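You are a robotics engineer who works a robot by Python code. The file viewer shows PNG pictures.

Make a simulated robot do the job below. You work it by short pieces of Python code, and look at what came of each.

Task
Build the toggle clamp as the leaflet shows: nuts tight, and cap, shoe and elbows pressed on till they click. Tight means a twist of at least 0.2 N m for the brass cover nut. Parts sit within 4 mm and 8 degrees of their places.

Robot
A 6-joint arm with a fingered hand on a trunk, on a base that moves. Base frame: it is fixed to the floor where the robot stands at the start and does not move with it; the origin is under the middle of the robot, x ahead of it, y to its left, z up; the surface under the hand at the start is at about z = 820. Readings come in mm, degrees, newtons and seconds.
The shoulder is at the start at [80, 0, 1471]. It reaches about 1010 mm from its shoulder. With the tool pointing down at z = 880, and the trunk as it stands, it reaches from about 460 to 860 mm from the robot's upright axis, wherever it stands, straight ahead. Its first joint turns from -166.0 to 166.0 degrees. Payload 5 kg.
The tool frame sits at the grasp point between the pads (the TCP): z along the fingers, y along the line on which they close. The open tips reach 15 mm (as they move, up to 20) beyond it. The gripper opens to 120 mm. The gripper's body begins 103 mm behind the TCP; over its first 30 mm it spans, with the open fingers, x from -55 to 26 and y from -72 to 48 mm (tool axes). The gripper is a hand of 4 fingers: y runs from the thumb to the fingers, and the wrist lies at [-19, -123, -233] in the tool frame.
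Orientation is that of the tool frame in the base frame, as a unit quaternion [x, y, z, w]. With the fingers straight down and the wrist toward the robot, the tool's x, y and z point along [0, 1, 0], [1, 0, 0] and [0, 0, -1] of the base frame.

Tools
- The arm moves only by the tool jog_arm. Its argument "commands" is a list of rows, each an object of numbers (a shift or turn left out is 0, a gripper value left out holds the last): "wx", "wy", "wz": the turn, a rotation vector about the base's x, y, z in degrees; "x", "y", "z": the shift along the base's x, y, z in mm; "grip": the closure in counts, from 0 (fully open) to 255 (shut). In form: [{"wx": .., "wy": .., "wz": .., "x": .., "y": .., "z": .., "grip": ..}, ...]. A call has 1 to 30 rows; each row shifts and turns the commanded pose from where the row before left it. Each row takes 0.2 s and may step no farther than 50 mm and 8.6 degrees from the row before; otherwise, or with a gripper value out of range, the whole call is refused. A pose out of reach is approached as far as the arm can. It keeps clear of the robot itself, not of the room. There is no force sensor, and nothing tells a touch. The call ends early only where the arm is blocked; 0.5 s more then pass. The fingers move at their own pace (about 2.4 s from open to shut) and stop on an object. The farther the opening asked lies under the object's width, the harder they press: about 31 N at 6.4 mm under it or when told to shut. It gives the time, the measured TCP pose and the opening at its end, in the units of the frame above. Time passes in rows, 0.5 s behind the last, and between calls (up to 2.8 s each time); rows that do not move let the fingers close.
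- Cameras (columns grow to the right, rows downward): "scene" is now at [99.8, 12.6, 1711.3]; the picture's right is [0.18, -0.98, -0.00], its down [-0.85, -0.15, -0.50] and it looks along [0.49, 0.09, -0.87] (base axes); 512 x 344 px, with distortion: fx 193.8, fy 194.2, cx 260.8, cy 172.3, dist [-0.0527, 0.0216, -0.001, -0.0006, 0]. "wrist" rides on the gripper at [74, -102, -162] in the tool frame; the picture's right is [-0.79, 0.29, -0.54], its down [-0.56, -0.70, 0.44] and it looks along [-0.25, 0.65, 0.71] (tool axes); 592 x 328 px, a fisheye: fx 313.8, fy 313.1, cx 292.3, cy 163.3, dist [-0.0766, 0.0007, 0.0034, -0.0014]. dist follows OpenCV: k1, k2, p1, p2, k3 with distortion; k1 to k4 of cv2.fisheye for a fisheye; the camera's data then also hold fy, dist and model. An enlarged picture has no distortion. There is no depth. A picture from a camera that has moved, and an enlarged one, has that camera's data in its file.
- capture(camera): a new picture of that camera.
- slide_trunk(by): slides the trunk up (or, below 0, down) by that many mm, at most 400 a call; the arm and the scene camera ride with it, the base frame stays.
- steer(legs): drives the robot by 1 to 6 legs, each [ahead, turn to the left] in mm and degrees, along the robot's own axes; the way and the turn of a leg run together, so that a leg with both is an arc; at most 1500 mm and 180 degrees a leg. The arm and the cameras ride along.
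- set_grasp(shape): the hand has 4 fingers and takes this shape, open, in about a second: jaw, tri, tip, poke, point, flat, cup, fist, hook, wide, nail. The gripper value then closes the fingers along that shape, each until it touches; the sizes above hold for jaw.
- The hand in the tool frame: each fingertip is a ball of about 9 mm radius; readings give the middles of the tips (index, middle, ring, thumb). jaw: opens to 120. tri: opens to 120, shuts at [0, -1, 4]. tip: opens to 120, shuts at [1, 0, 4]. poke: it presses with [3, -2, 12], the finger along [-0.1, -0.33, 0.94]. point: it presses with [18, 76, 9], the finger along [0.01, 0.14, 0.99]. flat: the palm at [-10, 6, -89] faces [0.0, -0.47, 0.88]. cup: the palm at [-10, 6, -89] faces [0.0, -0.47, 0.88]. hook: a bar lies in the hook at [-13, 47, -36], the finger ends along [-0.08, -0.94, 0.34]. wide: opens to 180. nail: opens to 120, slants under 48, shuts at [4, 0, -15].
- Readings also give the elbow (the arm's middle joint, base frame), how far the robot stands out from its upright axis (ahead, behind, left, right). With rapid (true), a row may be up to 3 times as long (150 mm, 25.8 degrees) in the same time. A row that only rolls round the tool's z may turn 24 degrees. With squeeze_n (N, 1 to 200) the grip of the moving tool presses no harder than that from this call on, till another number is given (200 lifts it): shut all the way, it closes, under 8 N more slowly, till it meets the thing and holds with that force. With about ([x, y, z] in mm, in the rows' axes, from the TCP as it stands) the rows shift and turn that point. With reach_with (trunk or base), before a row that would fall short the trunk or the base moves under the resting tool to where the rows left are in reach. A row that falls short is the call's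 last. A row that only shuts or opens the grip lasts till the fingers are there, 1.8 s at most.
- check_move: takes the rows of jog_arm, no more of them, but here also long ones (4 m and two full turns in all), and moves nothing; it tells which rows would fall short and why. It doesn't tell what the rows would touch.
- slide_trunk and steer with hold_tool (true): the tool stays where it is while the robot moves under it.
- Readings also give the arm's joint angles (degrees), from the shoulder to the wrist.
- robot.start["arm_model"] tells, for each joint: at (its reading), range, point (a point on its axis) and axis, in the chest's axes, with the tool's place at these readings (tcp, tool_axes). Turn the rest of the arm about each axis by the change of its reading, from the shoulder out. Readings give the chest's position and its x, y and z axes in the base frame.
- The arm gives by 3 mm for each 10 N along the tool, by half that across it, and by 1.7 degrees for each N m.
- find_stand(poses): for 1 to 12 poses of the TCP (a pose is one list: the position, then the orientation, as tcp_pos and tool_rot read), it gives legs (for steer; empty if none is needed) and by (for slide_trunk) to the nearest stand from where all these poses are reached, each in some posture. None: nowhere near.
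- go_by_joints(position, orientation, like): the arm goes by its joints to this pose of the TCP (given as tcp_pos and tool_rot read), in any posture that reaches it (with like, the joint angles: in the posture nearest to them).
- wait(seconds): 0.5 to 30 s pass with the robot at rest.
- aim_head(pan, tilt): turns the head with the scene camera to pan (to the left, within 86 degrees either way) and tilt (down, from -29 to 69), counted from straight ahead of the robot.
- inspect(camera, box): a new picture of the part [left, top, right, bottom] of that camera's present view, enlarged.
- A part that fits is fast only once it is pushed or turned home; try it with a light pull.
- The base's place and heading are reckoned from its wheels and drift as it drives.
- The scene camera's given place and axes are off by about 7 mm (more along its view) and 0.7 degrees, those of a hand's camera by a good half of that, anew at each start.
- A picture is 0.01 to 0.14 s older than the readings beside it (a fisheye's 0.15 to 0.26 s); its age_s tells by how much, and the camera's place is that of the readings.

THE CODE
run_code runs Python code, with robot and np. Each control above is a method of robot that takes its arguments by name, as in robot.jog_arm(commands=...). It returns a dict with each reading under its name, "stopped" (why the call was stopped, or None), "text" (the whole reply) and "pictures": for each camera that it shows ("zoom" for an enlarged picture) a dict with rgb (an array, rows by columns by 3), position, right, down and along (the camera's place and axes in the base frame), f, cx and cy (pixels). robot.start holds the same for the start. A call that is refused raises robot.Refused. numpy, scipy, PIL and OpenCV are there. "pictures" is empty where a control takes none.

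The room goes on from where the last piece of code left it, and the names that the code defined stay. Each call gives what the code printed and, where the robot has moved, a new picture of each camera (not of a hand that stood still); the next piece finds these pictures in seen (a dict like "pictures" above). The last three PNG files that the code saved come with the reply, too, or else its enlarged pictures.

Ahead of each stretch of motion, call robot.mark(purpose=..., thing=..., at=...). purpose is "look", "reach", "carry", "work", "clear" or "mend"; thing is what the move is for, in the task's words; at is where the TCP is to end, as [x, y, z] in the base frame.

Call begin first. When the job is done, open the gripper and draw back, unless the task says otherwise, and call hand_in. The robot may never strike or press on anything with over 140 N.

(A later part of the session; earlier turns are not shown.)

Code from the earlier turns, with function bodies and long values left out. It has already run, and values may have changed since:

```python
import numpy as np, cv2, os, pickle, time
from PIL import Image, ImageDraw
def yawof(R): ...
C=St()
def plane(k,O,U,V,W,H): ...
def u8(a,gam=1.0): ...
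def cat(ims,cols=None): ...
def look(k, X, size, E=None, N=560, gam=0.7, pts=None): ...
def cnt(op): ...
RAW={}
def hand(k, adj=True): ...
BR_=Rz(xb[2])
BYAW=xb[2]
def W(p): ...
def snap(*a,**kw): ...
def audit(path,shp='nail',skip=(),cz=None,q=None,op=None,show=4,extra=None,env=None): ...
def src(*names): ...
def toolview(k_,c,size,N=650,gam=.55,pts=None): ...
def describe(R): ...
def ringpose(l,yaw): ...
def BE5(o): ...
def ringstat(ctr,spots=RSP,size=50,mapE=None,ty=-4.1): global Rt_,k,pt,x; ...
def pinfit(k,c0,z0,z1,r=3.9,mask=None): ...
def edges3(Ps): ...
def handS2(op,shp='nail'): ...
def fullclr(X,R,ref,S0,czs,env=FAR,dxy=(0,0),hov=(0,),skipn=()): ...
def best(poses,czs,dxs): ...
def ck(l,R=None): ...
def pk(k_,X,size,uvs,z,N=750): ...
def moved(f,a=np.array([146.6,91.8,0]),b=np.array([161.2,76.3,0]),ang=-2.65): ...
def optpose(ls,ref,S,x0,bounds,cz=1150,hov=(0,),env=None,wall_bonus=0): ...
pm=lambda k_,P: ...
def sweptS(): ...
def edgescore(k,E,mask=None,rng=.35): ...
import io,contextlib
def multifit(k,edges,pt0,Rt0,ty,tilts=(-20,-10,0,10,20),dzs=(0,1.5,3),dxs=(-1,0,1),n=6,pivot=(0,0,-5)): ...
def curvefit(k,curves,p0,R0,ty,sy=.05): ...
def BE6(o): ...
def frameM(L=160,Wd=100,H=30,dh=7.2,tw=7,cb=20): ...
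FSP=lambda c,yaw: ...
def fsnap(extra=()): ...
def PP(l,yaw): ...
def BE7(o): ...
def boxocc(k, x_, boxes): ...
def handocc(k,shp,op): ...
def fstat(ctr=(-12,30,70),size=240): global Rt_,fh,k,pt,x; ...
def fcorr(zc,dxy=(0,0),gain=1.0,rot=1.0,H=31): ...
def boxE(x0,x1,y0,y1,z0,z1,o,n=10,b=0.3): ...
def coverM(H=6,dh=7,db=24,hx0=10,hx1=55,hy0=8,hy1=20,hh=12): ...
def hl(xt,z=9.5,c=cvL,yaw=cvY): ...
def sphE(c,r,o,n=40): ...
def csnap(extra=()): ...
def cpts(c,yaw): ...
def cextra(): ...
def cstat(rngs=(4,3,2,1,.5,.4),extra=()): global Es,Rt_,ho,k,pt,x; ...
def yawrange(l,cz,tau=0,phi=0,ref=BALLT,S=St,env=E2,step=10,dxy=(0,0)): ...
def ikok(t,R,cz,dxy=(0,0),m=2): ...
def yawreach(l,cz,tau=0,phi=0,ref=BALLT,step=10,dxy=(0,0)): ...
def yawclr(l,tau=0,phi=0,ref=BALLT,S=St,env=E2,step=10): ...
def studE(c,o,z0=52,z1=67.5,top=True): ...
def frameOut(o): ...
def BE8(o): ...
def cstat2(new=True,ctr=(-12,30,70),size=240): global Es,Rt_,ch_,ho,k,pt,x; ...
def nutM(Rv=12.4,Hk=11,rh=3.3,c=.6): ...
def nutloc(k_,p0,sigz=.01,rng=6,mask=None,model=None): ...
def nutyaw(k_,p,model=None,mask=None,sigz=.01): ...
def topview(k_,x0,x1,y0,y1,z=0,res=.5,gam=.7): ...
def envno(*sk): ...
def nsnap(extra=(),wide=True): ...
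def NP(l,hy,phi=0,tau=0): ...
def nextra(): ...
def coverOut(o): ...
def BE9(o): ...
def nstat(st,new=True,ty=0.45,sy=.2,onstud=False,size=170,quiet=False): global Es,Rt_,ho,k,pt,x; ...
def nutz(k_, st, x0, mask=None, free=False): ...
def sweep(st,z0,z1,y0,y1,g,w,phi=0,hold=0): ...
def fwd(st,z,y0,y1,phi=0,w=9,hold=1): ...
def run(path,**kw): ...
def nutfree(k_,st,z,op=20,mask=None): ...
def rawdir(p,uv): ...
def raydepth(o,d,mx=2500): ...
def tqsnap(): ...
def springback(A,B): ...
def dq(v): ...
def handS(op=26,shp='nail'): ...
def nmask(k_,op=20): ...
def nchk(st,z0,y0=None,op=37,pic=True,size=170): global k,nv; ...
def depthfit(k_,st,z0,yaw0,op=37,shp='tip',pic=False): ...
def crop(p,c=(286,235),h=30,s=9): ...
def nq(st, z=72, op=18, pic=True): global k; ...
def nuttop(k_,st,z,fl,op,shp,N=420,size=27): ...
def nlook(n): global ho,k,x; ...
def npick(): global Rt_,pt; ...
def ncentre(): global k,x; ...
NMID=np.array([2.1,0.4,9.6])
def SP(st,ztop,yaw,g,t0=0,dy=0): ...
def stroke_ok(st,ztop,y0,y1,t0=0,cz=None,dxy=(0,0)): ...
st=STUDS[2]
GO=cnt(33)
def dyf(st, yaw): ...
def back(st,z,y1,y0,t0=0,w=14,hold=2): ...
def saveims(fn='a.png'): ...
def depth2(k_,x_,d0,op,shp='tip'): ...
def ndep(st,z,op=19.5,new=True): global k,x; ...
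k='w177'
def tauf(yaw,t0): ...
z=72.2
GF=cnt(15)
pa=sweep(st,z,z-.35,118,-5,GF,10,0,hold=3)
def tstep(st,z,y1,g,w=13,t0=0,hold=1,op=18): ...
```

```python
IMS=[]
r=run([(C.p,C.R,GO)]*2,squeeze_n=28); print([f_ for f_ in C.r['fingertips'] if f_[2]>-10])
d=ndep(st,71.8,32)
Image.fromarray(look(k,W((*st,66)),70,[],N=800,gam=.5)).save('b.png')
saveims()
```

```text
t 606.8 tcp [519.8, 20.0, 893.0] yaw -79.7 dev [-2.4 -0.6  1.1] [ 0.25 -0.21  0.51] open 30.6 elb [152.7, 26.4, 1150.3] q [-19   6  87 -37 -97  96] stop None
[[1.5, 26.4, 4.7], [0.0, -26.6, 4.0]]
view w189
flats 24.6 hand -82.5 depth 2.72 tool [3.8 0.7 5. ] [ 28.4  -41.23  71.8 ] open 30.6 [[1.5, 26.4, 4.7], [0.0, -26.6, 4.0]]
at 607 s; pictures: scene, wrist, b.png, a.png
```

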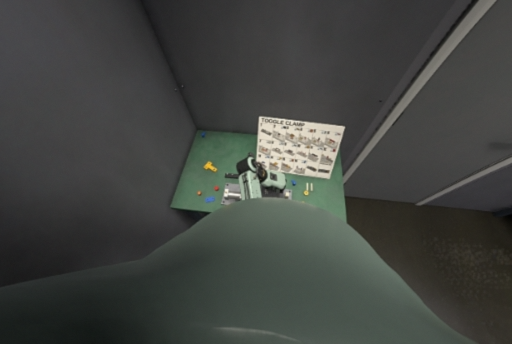

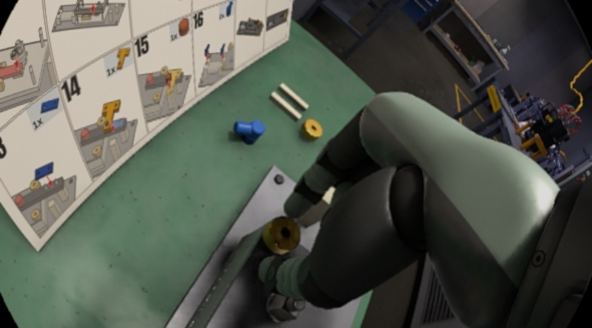

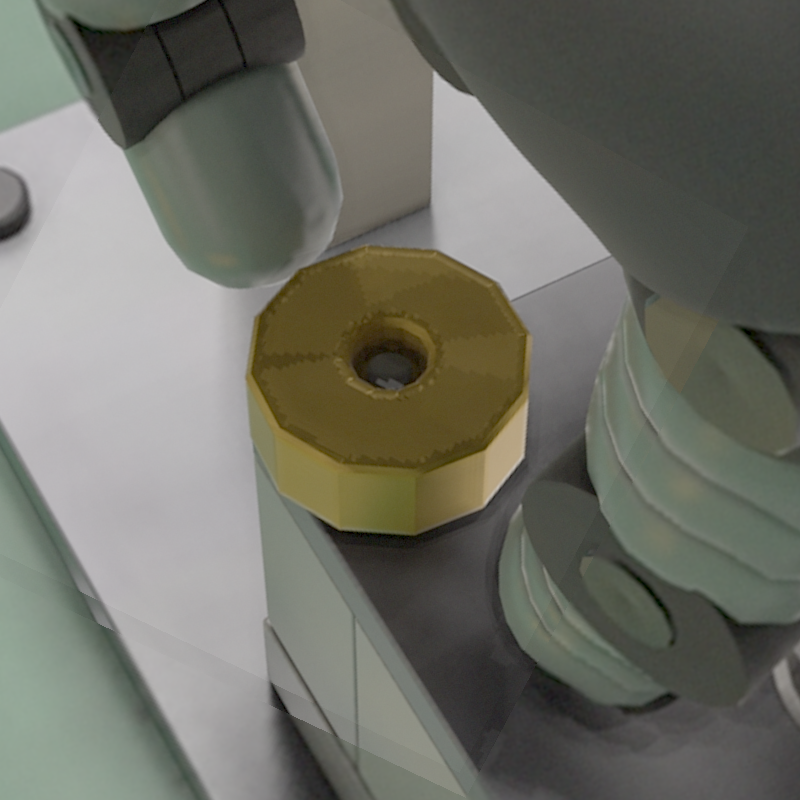

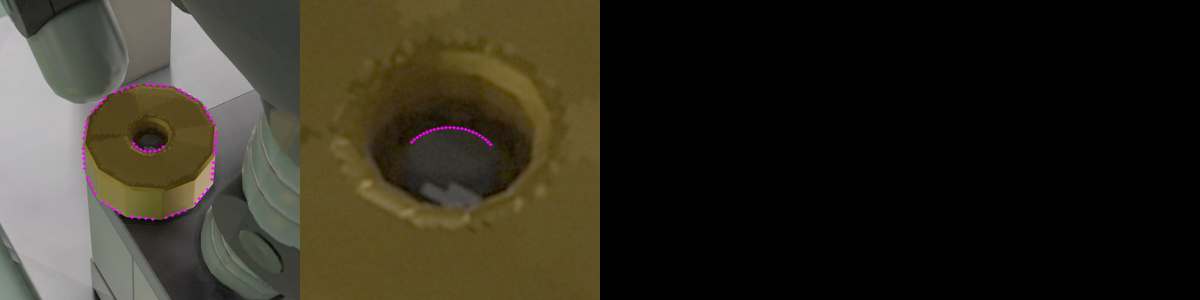

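```python
NMID0=NMID.copy(); NMID=np.array([0.9,0.3,9.6]); IMS=[]
def back(st,z,y1,y0,t0=0,w=14,hold=2,z1=None):
    z1=z if z1 is None else z1
    n=max(2,int(np.ceil(abs(y1-y0)/w))); wt=np.r_[0.5,np.ones(n-1),0.5] if n>3 else np.ones(n); u=np.cumsum(wt)/wt.sum()
    pa=[SP(st,z+(z1-z)*a**2+0.5*np.sin(np.pi*a),y1+(y0-y1)*a,GO,t0,dyf(st,y1+(y0-y1)*a)*min(1,(1-a)*8)) for a in u]
    return ([] if C.g==GO else [(C.p,C.R,GO)])+pa+[pa[-1]]*hold
pa=back(st,72.2,-83,110,0,14,2,z1=71.3)
r=run(pa); d=ndep(st,71.7,32)
r=run([(C.p,C.R,255)],squeeze_n=28); d=ndep(st,71.7,18)
d=tstep(st,71.3,97,255)
d=tstep(st,71.3,84,255)
saveims()
```

```text
t 614.4 tcp [521.7, 20.1, 893.2] yaw 113.5 dev [-3.5  0.1  2. ] [0.31 0.18 0.73] open 30.6 elb [254.9, -32.7, 1183.2] q [  10   21   66   32 -106 -119] stop None
view w190
flats 26.2 hand 110.7 depth 2.75 tool [ 0.4 -0.6  4.4] [ 27.83 -41.6   71.7 ] open 30.6 [[1.5, 26.4, 4.7], [-0.9, -27.1, 4.0]]
t 615.6 tcp [521.5, 20.3, 893.4] yaw 113.4 dev [-3.7  0.3  2.2] [0.04 0.36 0.62] open 12.2 elb [256.8, -31.0, 1182.9] q [  10   21   66   32 -107 -119] stop None
view w191
flats 14.8 hand 110.6 depth 2.78 tool [ 0.3 -0.6  5.4] [ 26.8  -41.03  71.7 ] open 12.2 [[2.3, 14.1, 4.8], [0.6, -15.6, 3.0]]
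t 616.5 tcp [520.2, 20.4, 892.9] yaw 100.2 dev [-5.   0.6  1.7] [0.07 0.47 0.4 ] open 8.4 elb [234.4, -31.6, 1172.5] q [  11   17   71   35 -102 -108] stop None
[[3.3, 11.9, 5.7], [-8.0, -14.6, 2.3]]
view w192
flats 20.6 hand 97.4 depth 2.79 tool [-0.5 -0.7  5.1] [ 26.83 -40.5   71.3 ] open 8.4 [[3.3, 11.9, 5.7], [-8.0, -14.6, 2.3]]
t 617.2 tcp [521.2, 21.4, 893.1] yaw 87.5 dev [-3.8  1.8  1.9] [0.01 0.23 0.67] open 6.0 elb [203.2, -27.7, 1163.8] q [ 13  13  77  36 -97 -98] stop None
[[3.3, 11.9, 5.7], [-11.0, -13.3, 2.5]]
view w193
flats 14.1 hand 84.7 depth 2.78 tool [-1.1 -0.9  4.4] [ 26.83 -41.01  71.3 ] open 6.0 [[3.3, 11.9, 5.7], [-11.0, -13.3, 2.5]]
at 617 s; pictures: scene, wrist, a.png
```

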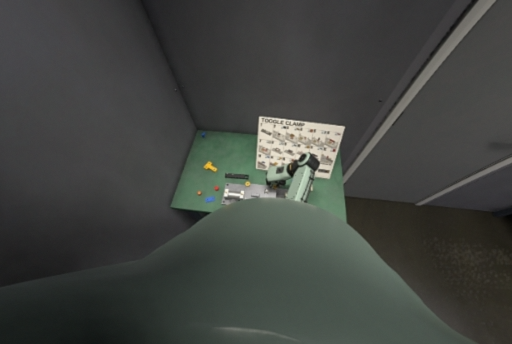

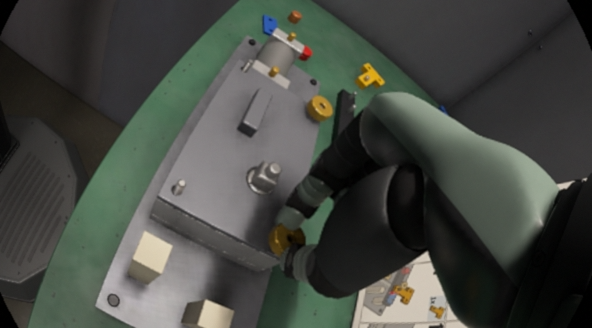

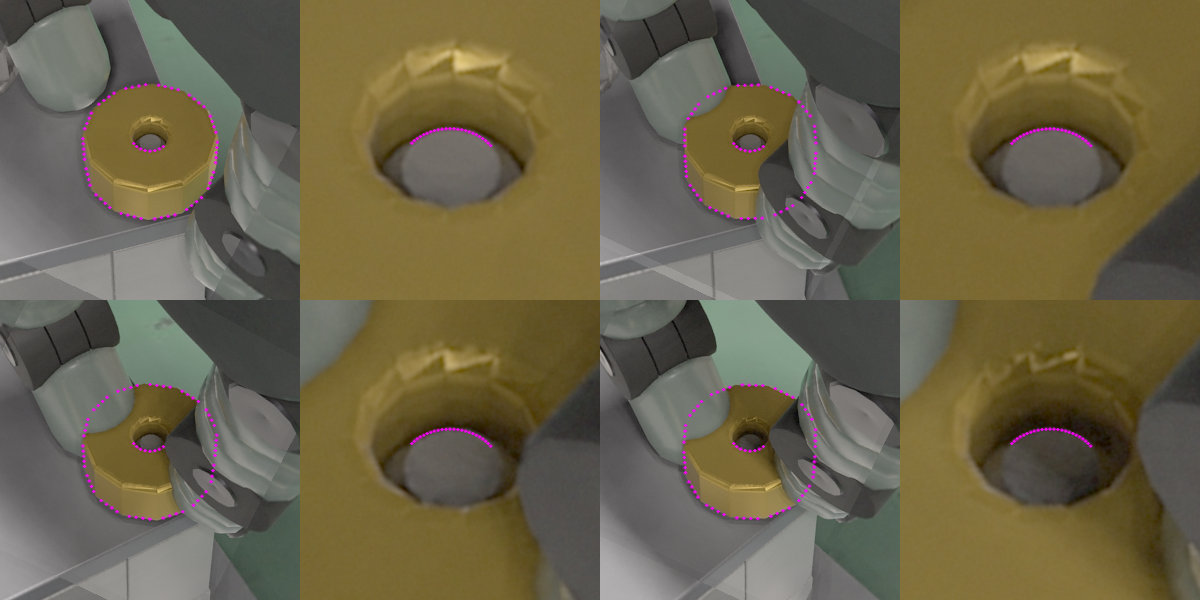

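```python
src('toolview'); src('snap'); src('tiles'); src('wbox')
ims=[]
for kk in ('w190','w191','w192','w193','w189','w182','w185','w188'):
    t,R=hand(kk); ims.append(Image.fromarray(np.array(toolview(kk,[2,0,0],80,N=450))) if False else None)
print(RAW['wrist'].keys())
```

```text
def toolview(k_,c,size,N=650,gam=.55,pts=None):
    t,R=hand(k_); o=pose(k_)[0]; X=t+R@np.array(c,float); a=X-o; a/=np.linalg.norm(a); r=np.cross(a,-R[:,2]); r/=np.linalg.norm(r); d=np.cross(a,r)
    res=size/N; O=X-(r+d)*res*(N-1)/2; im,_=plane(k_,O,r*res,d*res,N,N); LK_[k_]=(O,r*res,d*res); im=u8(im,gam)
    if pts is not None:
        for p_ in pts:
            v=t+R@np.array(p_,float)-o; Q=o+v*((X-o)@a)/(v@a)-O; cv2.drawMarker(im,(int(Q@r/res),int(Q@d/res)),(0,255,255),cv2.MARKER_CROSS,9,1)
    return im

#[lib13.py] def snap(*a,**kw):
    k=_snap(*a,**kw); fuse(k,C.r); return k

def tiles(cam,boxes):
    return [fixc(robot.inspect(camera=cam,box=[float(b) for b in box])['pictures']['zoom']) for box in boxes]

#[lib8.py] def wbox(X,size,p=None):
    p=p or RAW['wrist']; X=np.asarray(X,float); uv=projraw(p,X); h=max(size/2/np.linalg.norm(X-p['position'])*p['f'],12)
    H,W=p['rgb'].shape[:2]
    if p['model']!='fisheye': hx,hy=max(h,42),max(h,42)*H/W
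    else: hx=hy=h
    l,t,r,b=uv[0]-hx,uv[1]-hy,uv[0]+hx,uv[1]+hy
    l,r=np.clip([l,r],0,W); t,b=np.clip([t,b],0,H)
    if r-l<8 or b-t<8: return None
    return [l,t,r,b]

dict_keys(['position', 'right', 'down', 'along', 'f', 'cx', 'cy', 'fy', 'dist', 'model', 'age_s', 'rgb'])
at 617 s; pictures: none, as the robot has not moved
```

```python
ks=('w190','w191','w192','w193','w189','w182','w185','w188')
ims=[toolview(kk,[2,0,0],80,N=450,pts=[(2,17,8),(2,-17,8),(2,26,8),(2,0,4.3)]) for kk in ks]
Image.fromarray(np.vstack([np.hstack(ims[:4]),np.hstack(ims[4:])])).save('a.png')
```

```text
at 617 s; pictures: a.png
```

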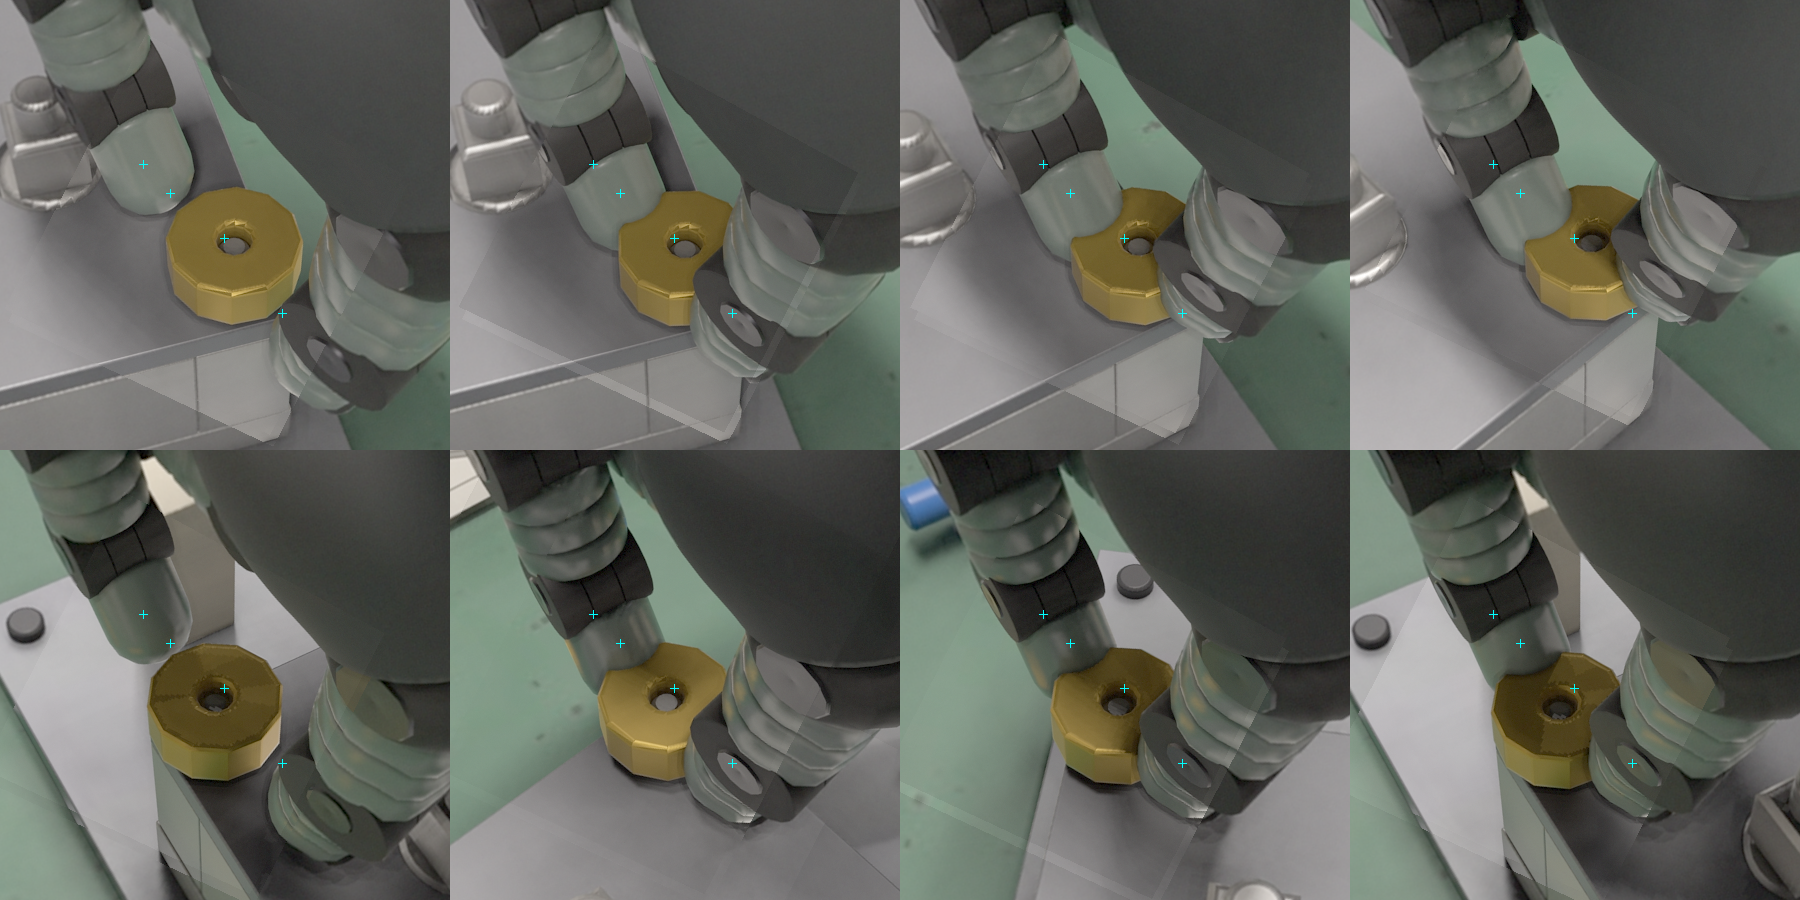

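```python
NMID=np.array([2.1,0.3,9.6]); DLT=np.array([-0.9,0.4,0.2]); IMS=[]; TV=[]
r=run([(C.p,C.R,GO),SP(st,71.0,84,GO),SP(st,71.0,84,GO)],squeeze_n=20); d=ndep(st,71.7,32)
r=run([(C.p,C.R,GF)]); d=ndep(st,71.7,18); TV.append(toolview(k,[2,0,0],80,N=450,pts=[(2,17,8),(2,-17,8),(2,0,4.3)]))
for y in (64,44,24):
    d=tstep(st,71.0,y,GF,w=20,hold=0); TV.append(toolview(k,[2,0,0],80,N=450,pts=[(2,17,8),(2,-17,8),(2,0,4.3)]))
saveims(); Image.fromarray(np.hstack(TV)).save('b.png')
```

```text
t 619.2 tcp [525.0, 20.2, 892.7] yaw 87.4 dev [-2.4  0.   1.8] [0.24 0.22 0.55] open 33.1 elb [207.7, -30.2, 1165.3] q [ 13  13  77  37 -96 -98] stop None
view w194
flats 0.9 hand 84.5 depth 2.73 tool [ 3.5 -0.6  4.3] [ 26.79 -40.85  71.7 ] open 33.1 [[1.7, 26.0, 4.4], [-0.9, -25.9, 3.0]]
t 624.1 tcp [529.1, 22.8, 892.4] yaw 87.6 dev [1.7 2.6 1.5] [0.   0.11 0.78] open 14.1 elb [210.3, -26.4, 1160.7] q [ 13  14  76  37 -96 -98] stop None
view w195
flats 21.4 hand 84.7 depth 2.79 tool [ 7.1 -1.2  3.9] [ 27.26 -39.98  71.7 ] open 14.1 [[1.6, 12.7, 4.7], [-4.2, -12.8, 2.3]]
t 624.8 tcp [524.7, 20.7, 892.5] yaw 67.6 dev [-2.4  1.1  1.6] [0.05 0.22 0.81] open 13.8 elb [166.3, -20.4, 1149.4] q [ 14   7  85  37 -87 -82] stop None
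[[1.8, 15.6, 5.0], [-0.6, -18.2, 3.3]]
view w196
flats 9.9 hand 64.9 depth 1.44 tool [ 5.  -1.   5.1] [ 24.6 -39.6  71. ] open 13.8 [[1.8, 15.6, 5.0], [-0.6, -18.2, 3.3]]
t 625.6 tcp [522.2, 20.9, 893.5] yaw 47.4 dev [-4.3  1.8  2.6] [0.59 0.26 0.63] open 10.3 elb [123.9, -12.1, 1143.8] q [ 13   1  92  33 -76 -64] stop None
[[1.9, 15.0, 6.6], [-0.8, -18.9, 4.7]]
view w197
flats 30.0 hand 44.7 depth 1.48 tool [ 2.5 -0.2  6.2] [ 26.42 -39.03  71.  ] open 10.3 [[1.9, 15.0, 6.6], [-0.8, -18.9, 4.7]]
t 626.3 tcp [522.8, 19.2, 891.8] yaw 27.5 dev [-3.   0.3  0.9] [0.57 0.05 0.67] open 10.1 elb [86.7, -1.4, 1142.1] q [ 10  -5  98  24 -65 -42] stop None
[[2.1, 16.0, 6.2], [-0.7, -18.1, 3.4]]
view w198
flats 14.7 hand 24.7 depth 2.63 tool [1.  0.8 5.2] [ 29.45 -40.88  71.  ] open 10.1 [[2.1, 16.0, 6.2], [-0.7, -18.1, 3.4]]
at 626 s; pictures: scene, wrist, a.png, b.png
```

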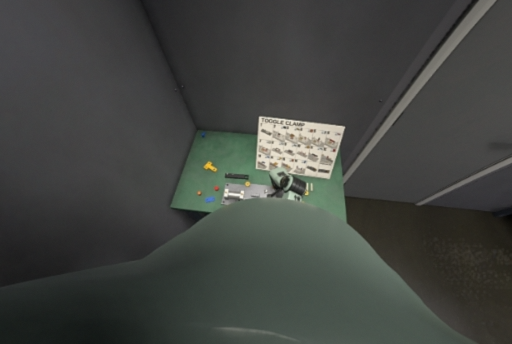

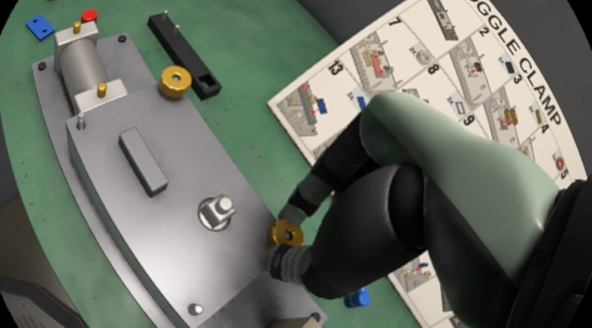

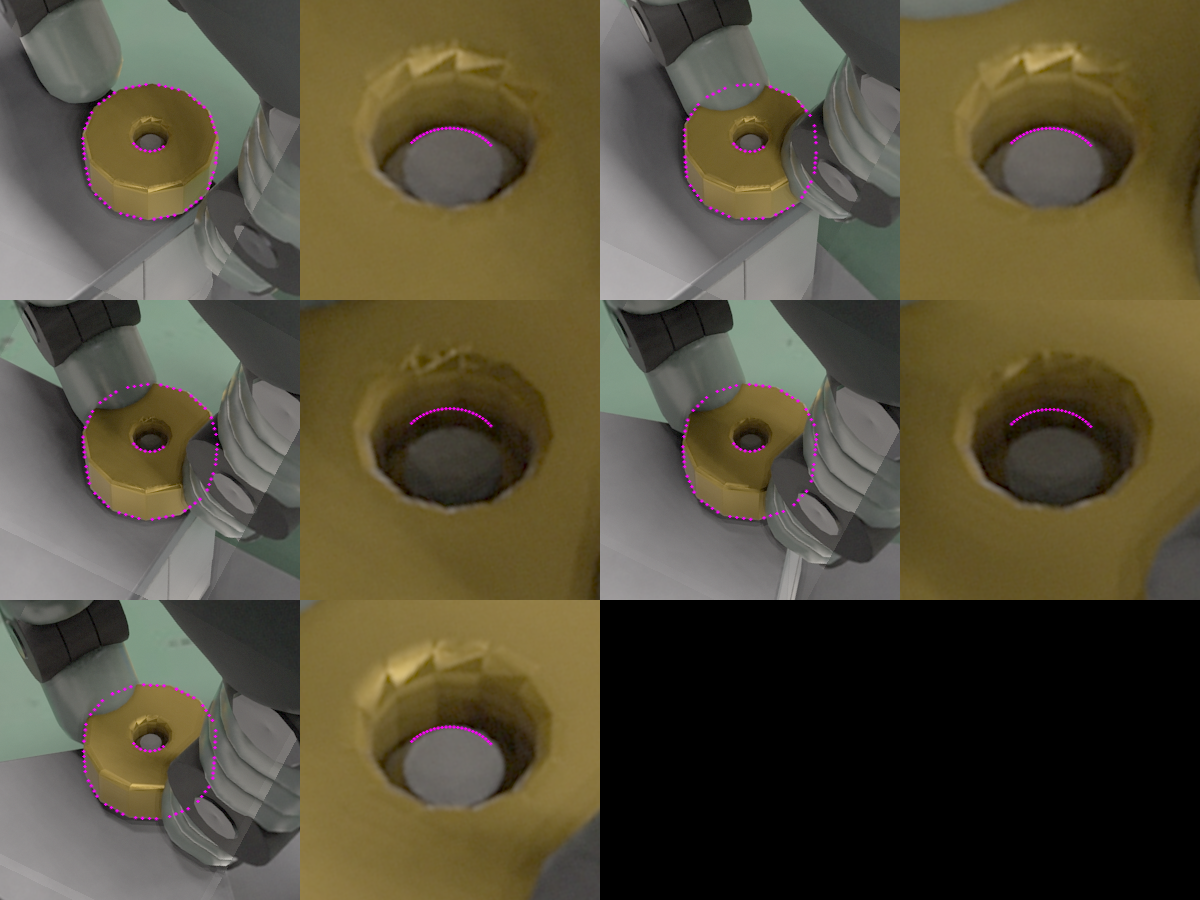

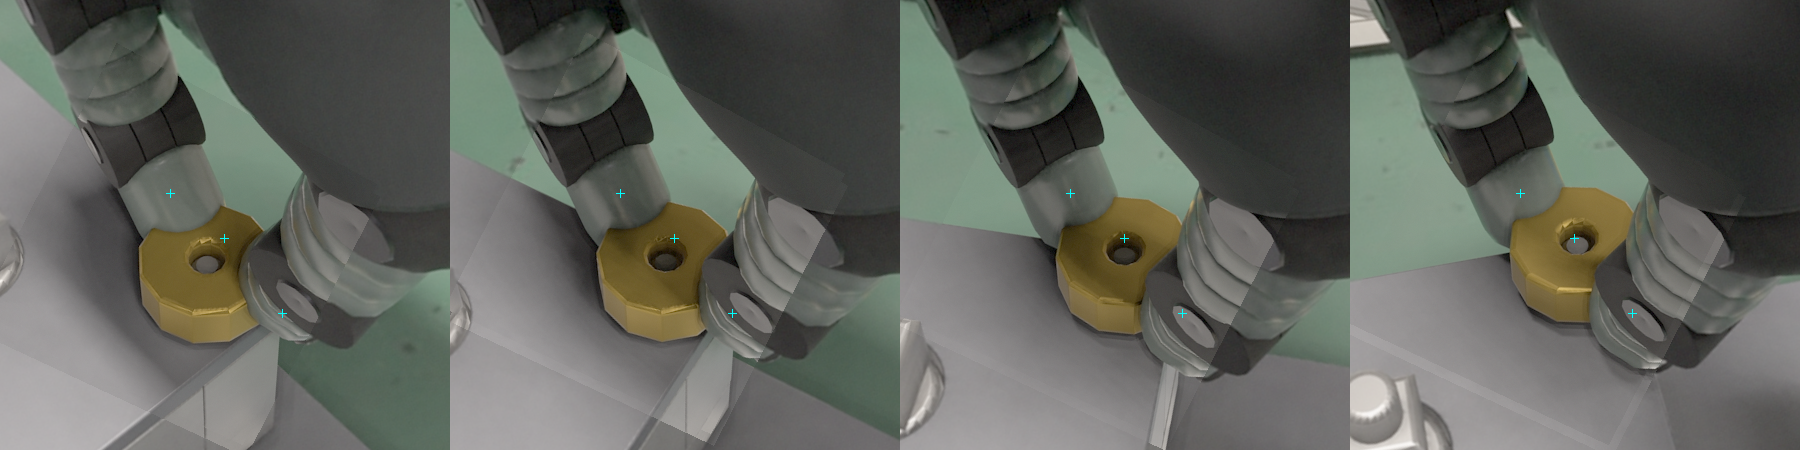

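```python
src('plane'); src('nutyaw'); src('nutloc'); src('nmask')
k=snap([(W((*st,66)),45),(W((*st,70)),22)],wide=False)
def topim(kk,op,N=300):
    nm=nmask(kk,op)
    with contextlib.redirect_stdout(io.StringIO()): x_,xt,E=nutloc(kk,W((*st,71.7)),rng=5,mask=nm)
    res=32/N; ex=BR_@np.array([0,-1,0.]); ey=BR_@np.array([-1,0,0.])
    O=x_[:3]-(ex+ey)*res*(N-1)/2; im,_=plane(kk,O,ex*res,ey*res,N,N); im=u8(im,.5).copy()
    cv2.putText(im,'%s %.0f'%(kk,yawof(hand(kk)[1])-BYAW),(3,16),0,.55,(255,255,255),1)
    for a in range(0,360,30):
        u=np.array([-np.sin(np.radians(a)),-np.cos(np.radians(a))]); cv2.line(im,tuple((N/2+u*13/res).astype(int)),tuple((N/2+u*15/res).astype(int)),(255,0,255),1)
    return im
ks=['w%d'%i for i in range(182,200)]
ims=[topim(kk,32 if kk in('w189','w190','w194') else 18) for kk in ks]
Image.fromarray(np.vstack([np.hstack(ims[i:i+6]) for i in (0,6,12)])).save('a.png')
```

```text
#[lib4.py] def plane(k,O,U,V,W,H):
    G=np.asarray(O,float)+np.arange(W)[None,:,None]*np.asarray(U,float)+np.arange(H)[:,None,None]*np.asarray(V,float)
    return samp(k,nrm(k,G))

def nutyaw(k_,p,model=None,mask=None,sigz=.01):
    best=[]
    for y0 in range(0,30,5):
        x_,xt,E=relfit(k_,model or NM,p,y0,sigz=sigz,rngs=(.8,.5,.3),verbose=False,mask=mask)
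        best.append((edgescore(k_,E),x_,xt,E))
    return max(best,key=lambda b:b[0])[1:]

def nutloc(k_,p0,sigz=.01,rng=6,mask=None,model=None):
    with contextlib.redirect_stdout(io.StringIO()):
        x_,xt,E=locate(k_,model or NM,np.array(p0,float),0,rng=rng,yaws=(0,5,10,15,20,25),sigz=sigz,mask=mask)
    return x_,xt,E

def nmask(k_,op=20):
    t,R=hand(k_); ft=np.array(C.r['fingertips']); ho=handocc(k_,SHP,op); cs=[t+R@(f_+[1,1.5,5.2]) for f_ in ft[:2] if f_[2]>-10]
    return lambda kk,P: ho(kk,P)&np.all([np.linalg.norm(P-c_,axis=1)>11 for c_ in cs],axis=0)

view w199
at 626 s; pictures: a.png
```

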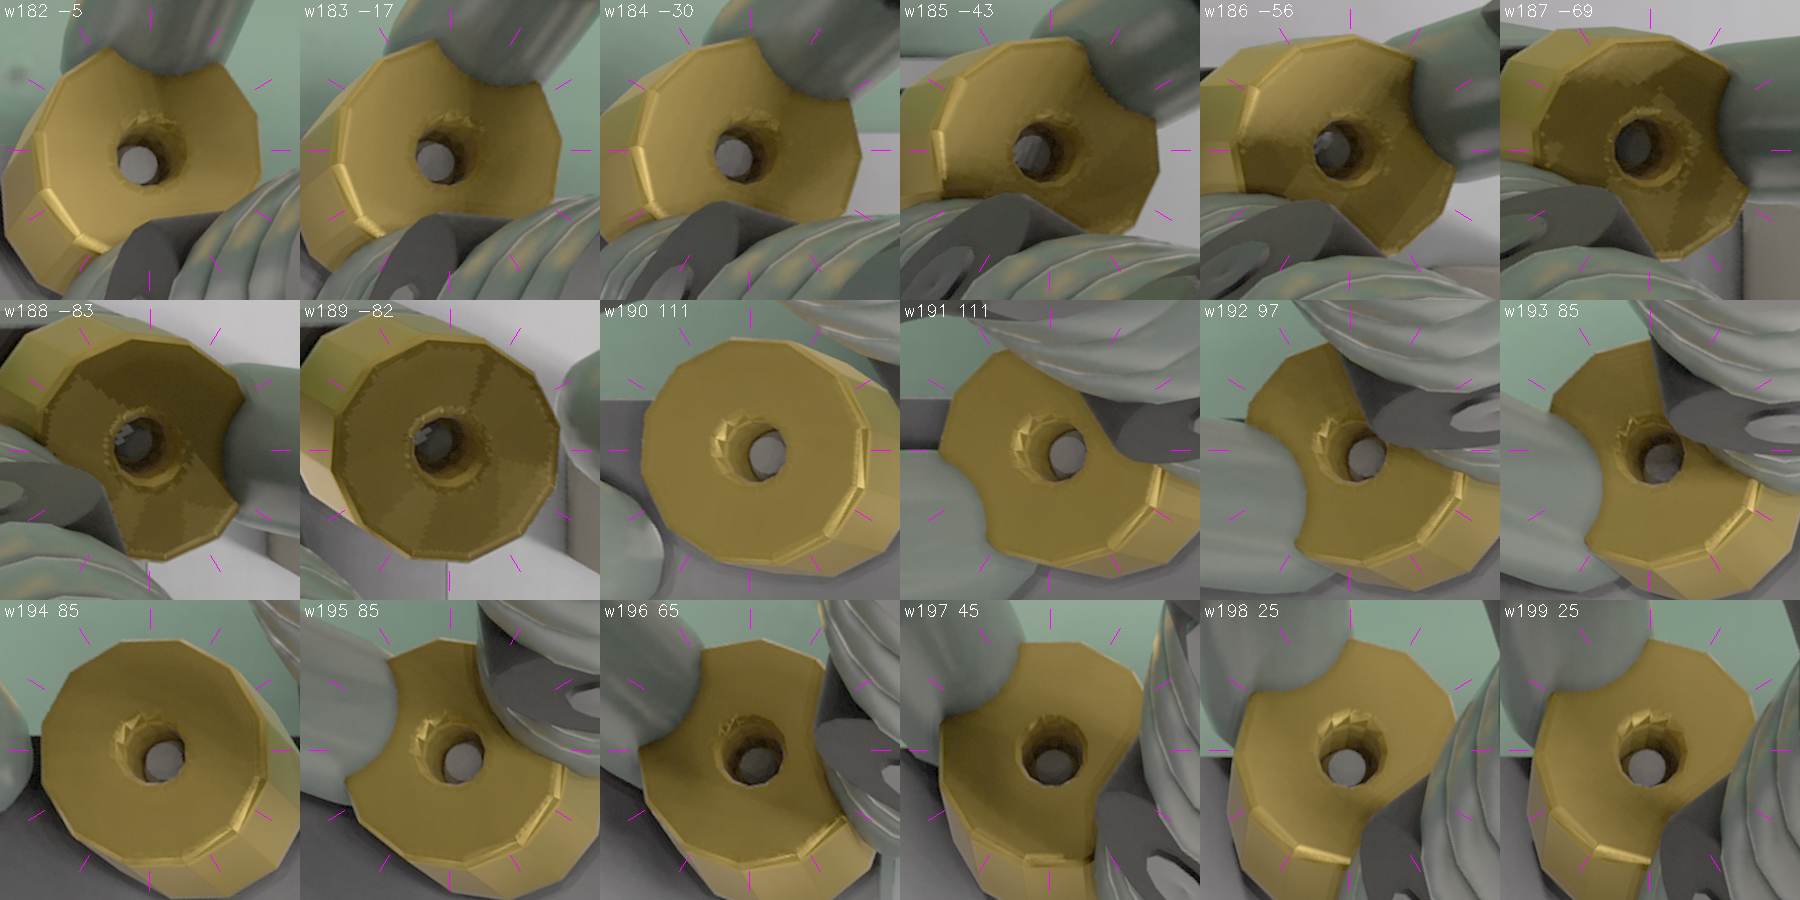

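```python
IMS=[]; TV=[]
pa=sweep(st,71.0,71.2,24,-133,GF,11,(0,13),hold=1)
r=run(pa); print([f_ for f_ in C.r['fingertips'] if f_[2]>-10])
w0=r['pictures']['wrist']['rgb'] if isinstance(r,dict) and 'wrist' in r.get('pictures',{}) else None
d=ndep(st,71.7,18); TV.append(toolview(k,[2,0,0],80,N=450,pts=[(2,17,8),(2,-17,8),(2,0,4.3)])); T1=topim(k,18)
d=ndep(st,71.7,18); TV.append(toolview(k,[2,0,0],80,N=450,pts=[(2,17,8),(2,-17,8),(2,0,4.3)])); T2=topim(k,18)
saveims(); cat(TV+[T1,T2]).save('b.png')
```

```text
t 630.3 tcp [518.7, 23.0, 894.0] yaw -129.9 dev [-5.1 -0.2  3.5] [-0.21 -0.12  0.28] open 10.6 elb [225.2, 50.0, 1172.2] q [ -20   17   70  -30 -112  148] stop None
[[1.2, 17.2, 5.6], [-0.7, -18.1, 3.4]]
view w200
flats 2.6 hand -132.6 depth 2.59 tool [ 5.5 -0.1  6.5] [ 28.87 -42.63  71.7 ] open 10.6 [[1.2, 17.2, 5.6], [-0.7, -18.1, 3.4]]
view w201
flats 1.9 hand -132.6 depth 2.54 tool [5.4 0.1 6.7] [ 28.38 -43.11  71.7 ] open 10.6 [[1.2, 17.2, 5.6], [-0.7, -18.1, 3.4]]
at 631 s; pictures: scene, wrist, a.png, b.png
```

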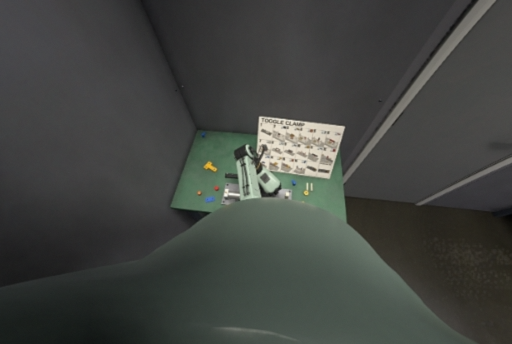

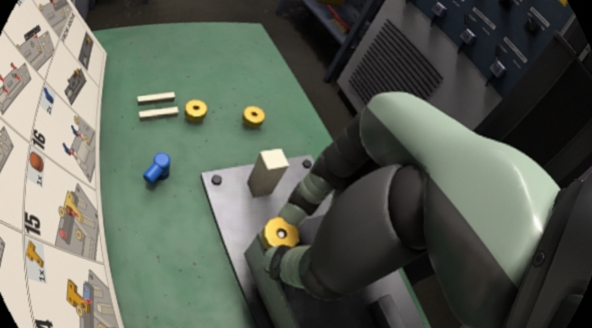

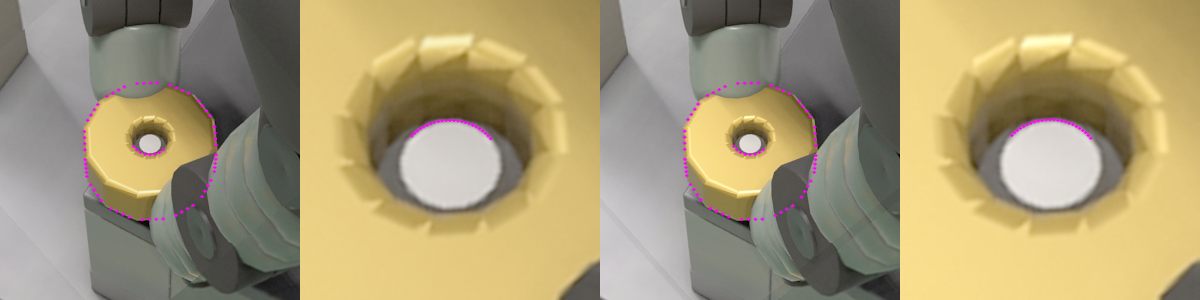

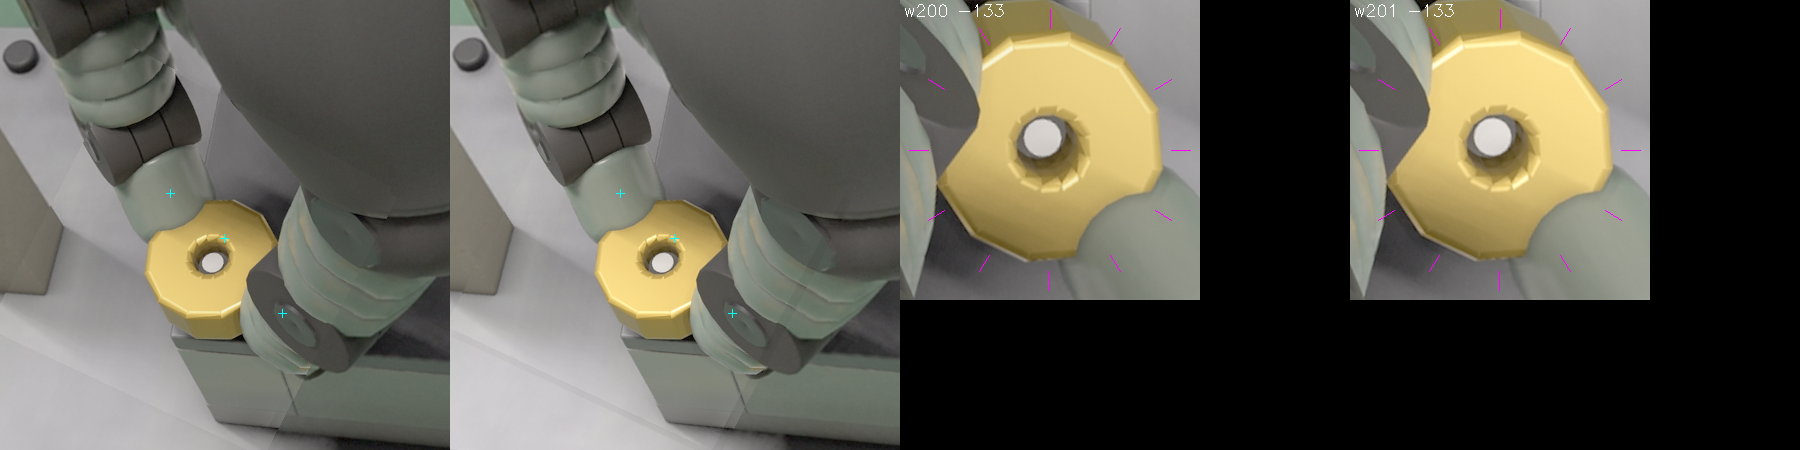

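```python
IMS=[]; TP=[]
r=run([(C.p,C.R,GO)]*2,squeeze_n=15); d=ndep(st,71.7,32); TP.append(topim(k,32))
DLT=np.array([-0.3,0.6,0.8])
r=run(back(st,72.6,-133,118,(0,13),14,2,z1=71.6)); d=ndep(st,71.7,32); TP.append(topim(k,32))
saveims(); cat(TP).save('b.png')
```

```text
t 632.0 tcp [519.1, 23.2, 890.5] yaw -129.7 dev [-4.7  0.  -0. ] [-0.23 -0.09  0.53] open 31.4 elb [226.9, 54.9, 1170.8] q [ -20   17   70  -30 -112  148] stop None
view w202
flats 9.0 hand -132.4 depth 2.87 tool [4.2 0.8 3.2] [ 27.43 -42.48  71.7 ] open 31.4 [[0.0, 25.8, 5.3], [0.3, -26.5, 4.2]]
t 636.8 tcp [522.3, 22.2, 893.2] yaw 121.1 dev [-4.6  1.   2.3] [0.05 0.25 0.29] open 32.6 elb [274.5, -25.7, 1190.5] q [   8   23   62   30 -108 -125] stop None
view w203
flats 9.4 hand 118.4 depth 2.63 tool [ 2.1 -0.7  5.1] [ 26.41 -40.16  71.7 ] open 32.6 [[0.9, 25.6, 5.1], [0.3, -26.5, 4.2]]
at 637 s; pictures: scene, wrist, a.png, b.png
```

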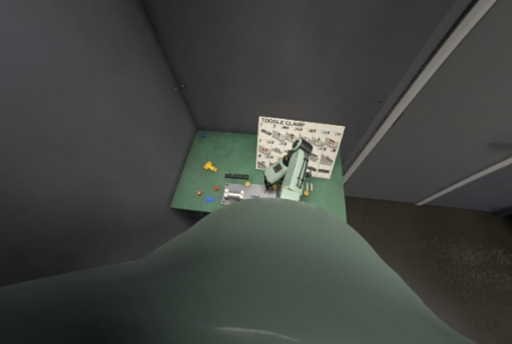

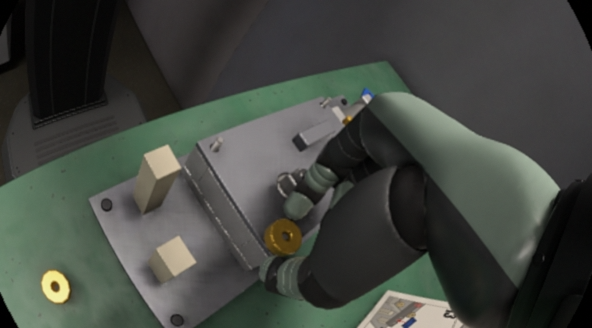

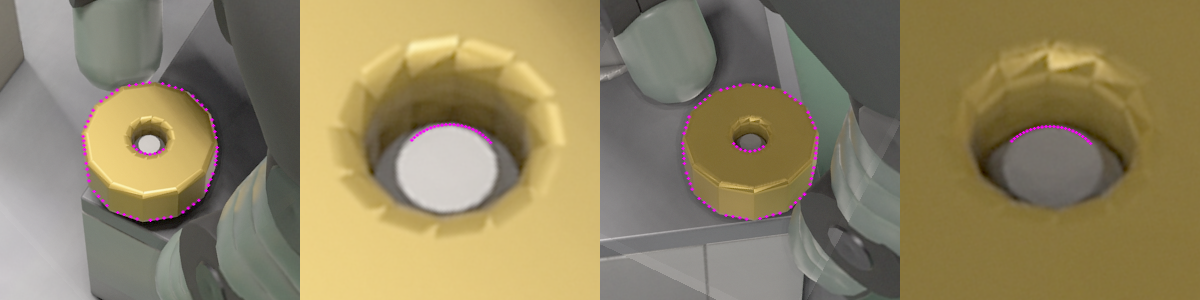

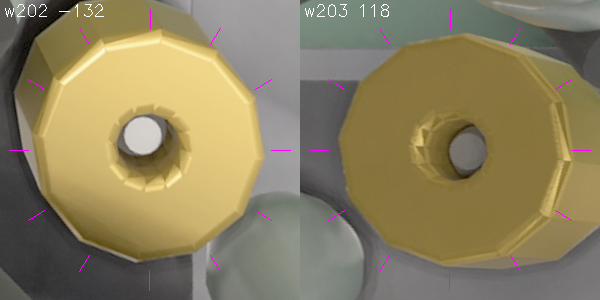

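```python
IMS=[]; TP=[]
r=run([(C.p,C.R,GF)],squeeze_n=15); d=ndep(st,71.7,18); TP.append(topim(k,18))
for y in (108,98,88,78):
    d=tstep(st,71.6,y,GF,w=10,hold=1); TP.append(topim(k,18))
saveims(); cat(TP).save('b.png')
```

```text
t 638.6 tcp [521.8, 21.8, 892.1] yaw 121.1 dev [-5.1  0.6  1.2] [-0.29  0.63  0.29] open 13.8 elb [274.0, -27.2, 1191.8] q [   8   23   62   29 -109 -125] stop None
view w204
flats 7.4 hand 118.4 depth 2.64 tool [ 1.  -1.2  4.3] [ 26.92 -39.92  71.7 ] open 13.8 [[2.5, 14.8, 4.1], [-1.7, -16.8, 3.2]]
t 640.3 tcp [522.8, 21.3, 892.6] yaw 111.6 dev [-4.1  0.4  1.7] [0.07 0.25 0.75] open 13.4 elb [252.9, -31.8, 1182.2] q [  10   20   66   32 -106 -118] stop None
[[2.0, 15.3, 4.6], [-0.6, -18.3, 3.5]]
view w205
flats 22.4 hand 108.7 depth 2.59 tool [ 2.3 -1.3  4.4] [ 26.42 -41.23  71.6 ] open 13.4 [[2.0, 15.3, 4.6], [-0.6, -18.3, 3.5]]
t 641.8 tcp [523.3, 21.6, 893.4] yaw 101.6 dev [-3.6  1.1  2.5] [0.31 0.37 0.78] open 12.7 elb [234.9, -32.4, 1175.6] q [  11   18   70   35 -102 -109] stop None
[[1.6, 16.9, 5.8], [-1.0, -20.6, 3.7]]
view w206
flats 18.1 hand 98.8 depth 2.57 tool [ 1.3 -0.9  5.6] [ 27.18 -40.28  71.6 ] open 12.7 [[1.6, 16.9, 5.8], [-1.0, -20.6, 3.7]]
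t 643.2 tcp [528.7, 20.0, 891.7] yaw 91.3 dev [ 1.8 -0.2  0.8] [ 0.   -0.23  0.45] open 12.2 elb [218.9, -30.8, 1169.0] q [  12   15   75   36  -98 -101] stop None
[[1.9, 14.6, 5.1], [-2.7, -12.6, 2.0]]
view w207
flats 22.7 hand 88.5 depth 2.59 tool [ 7.8 -0.3  4.5] [ 26.58 -40.94  71.6 ] open 12.2 [[1.9, 14.6, 5.1], [-2.7, -12.6, 2.0]]
t 644.2 tcp [524.8, 20.6, 894.6] yaw 81.3 dev [-1.9  0.8  3.7] [0.25 0.21 0.47] open 9.8 elb [192.9, -27.6, 1160.6] q [ 13  11  79  37 -94 -93] stop None
[[1.1, 15.4, 6.2], [0.6, -18.7, 4.3]]
view w208
flats 23.8 hand 78.5 depth 2.64 tool [3.4 0.3 6.1] [ 26.75 -39.33  71.6 ] open 9.8 [[1.1, 15.4, 6.2], [0.6, -18.7, 4.3]]
at 644 s; pictures: scene, wrist, a.png, b.png
```

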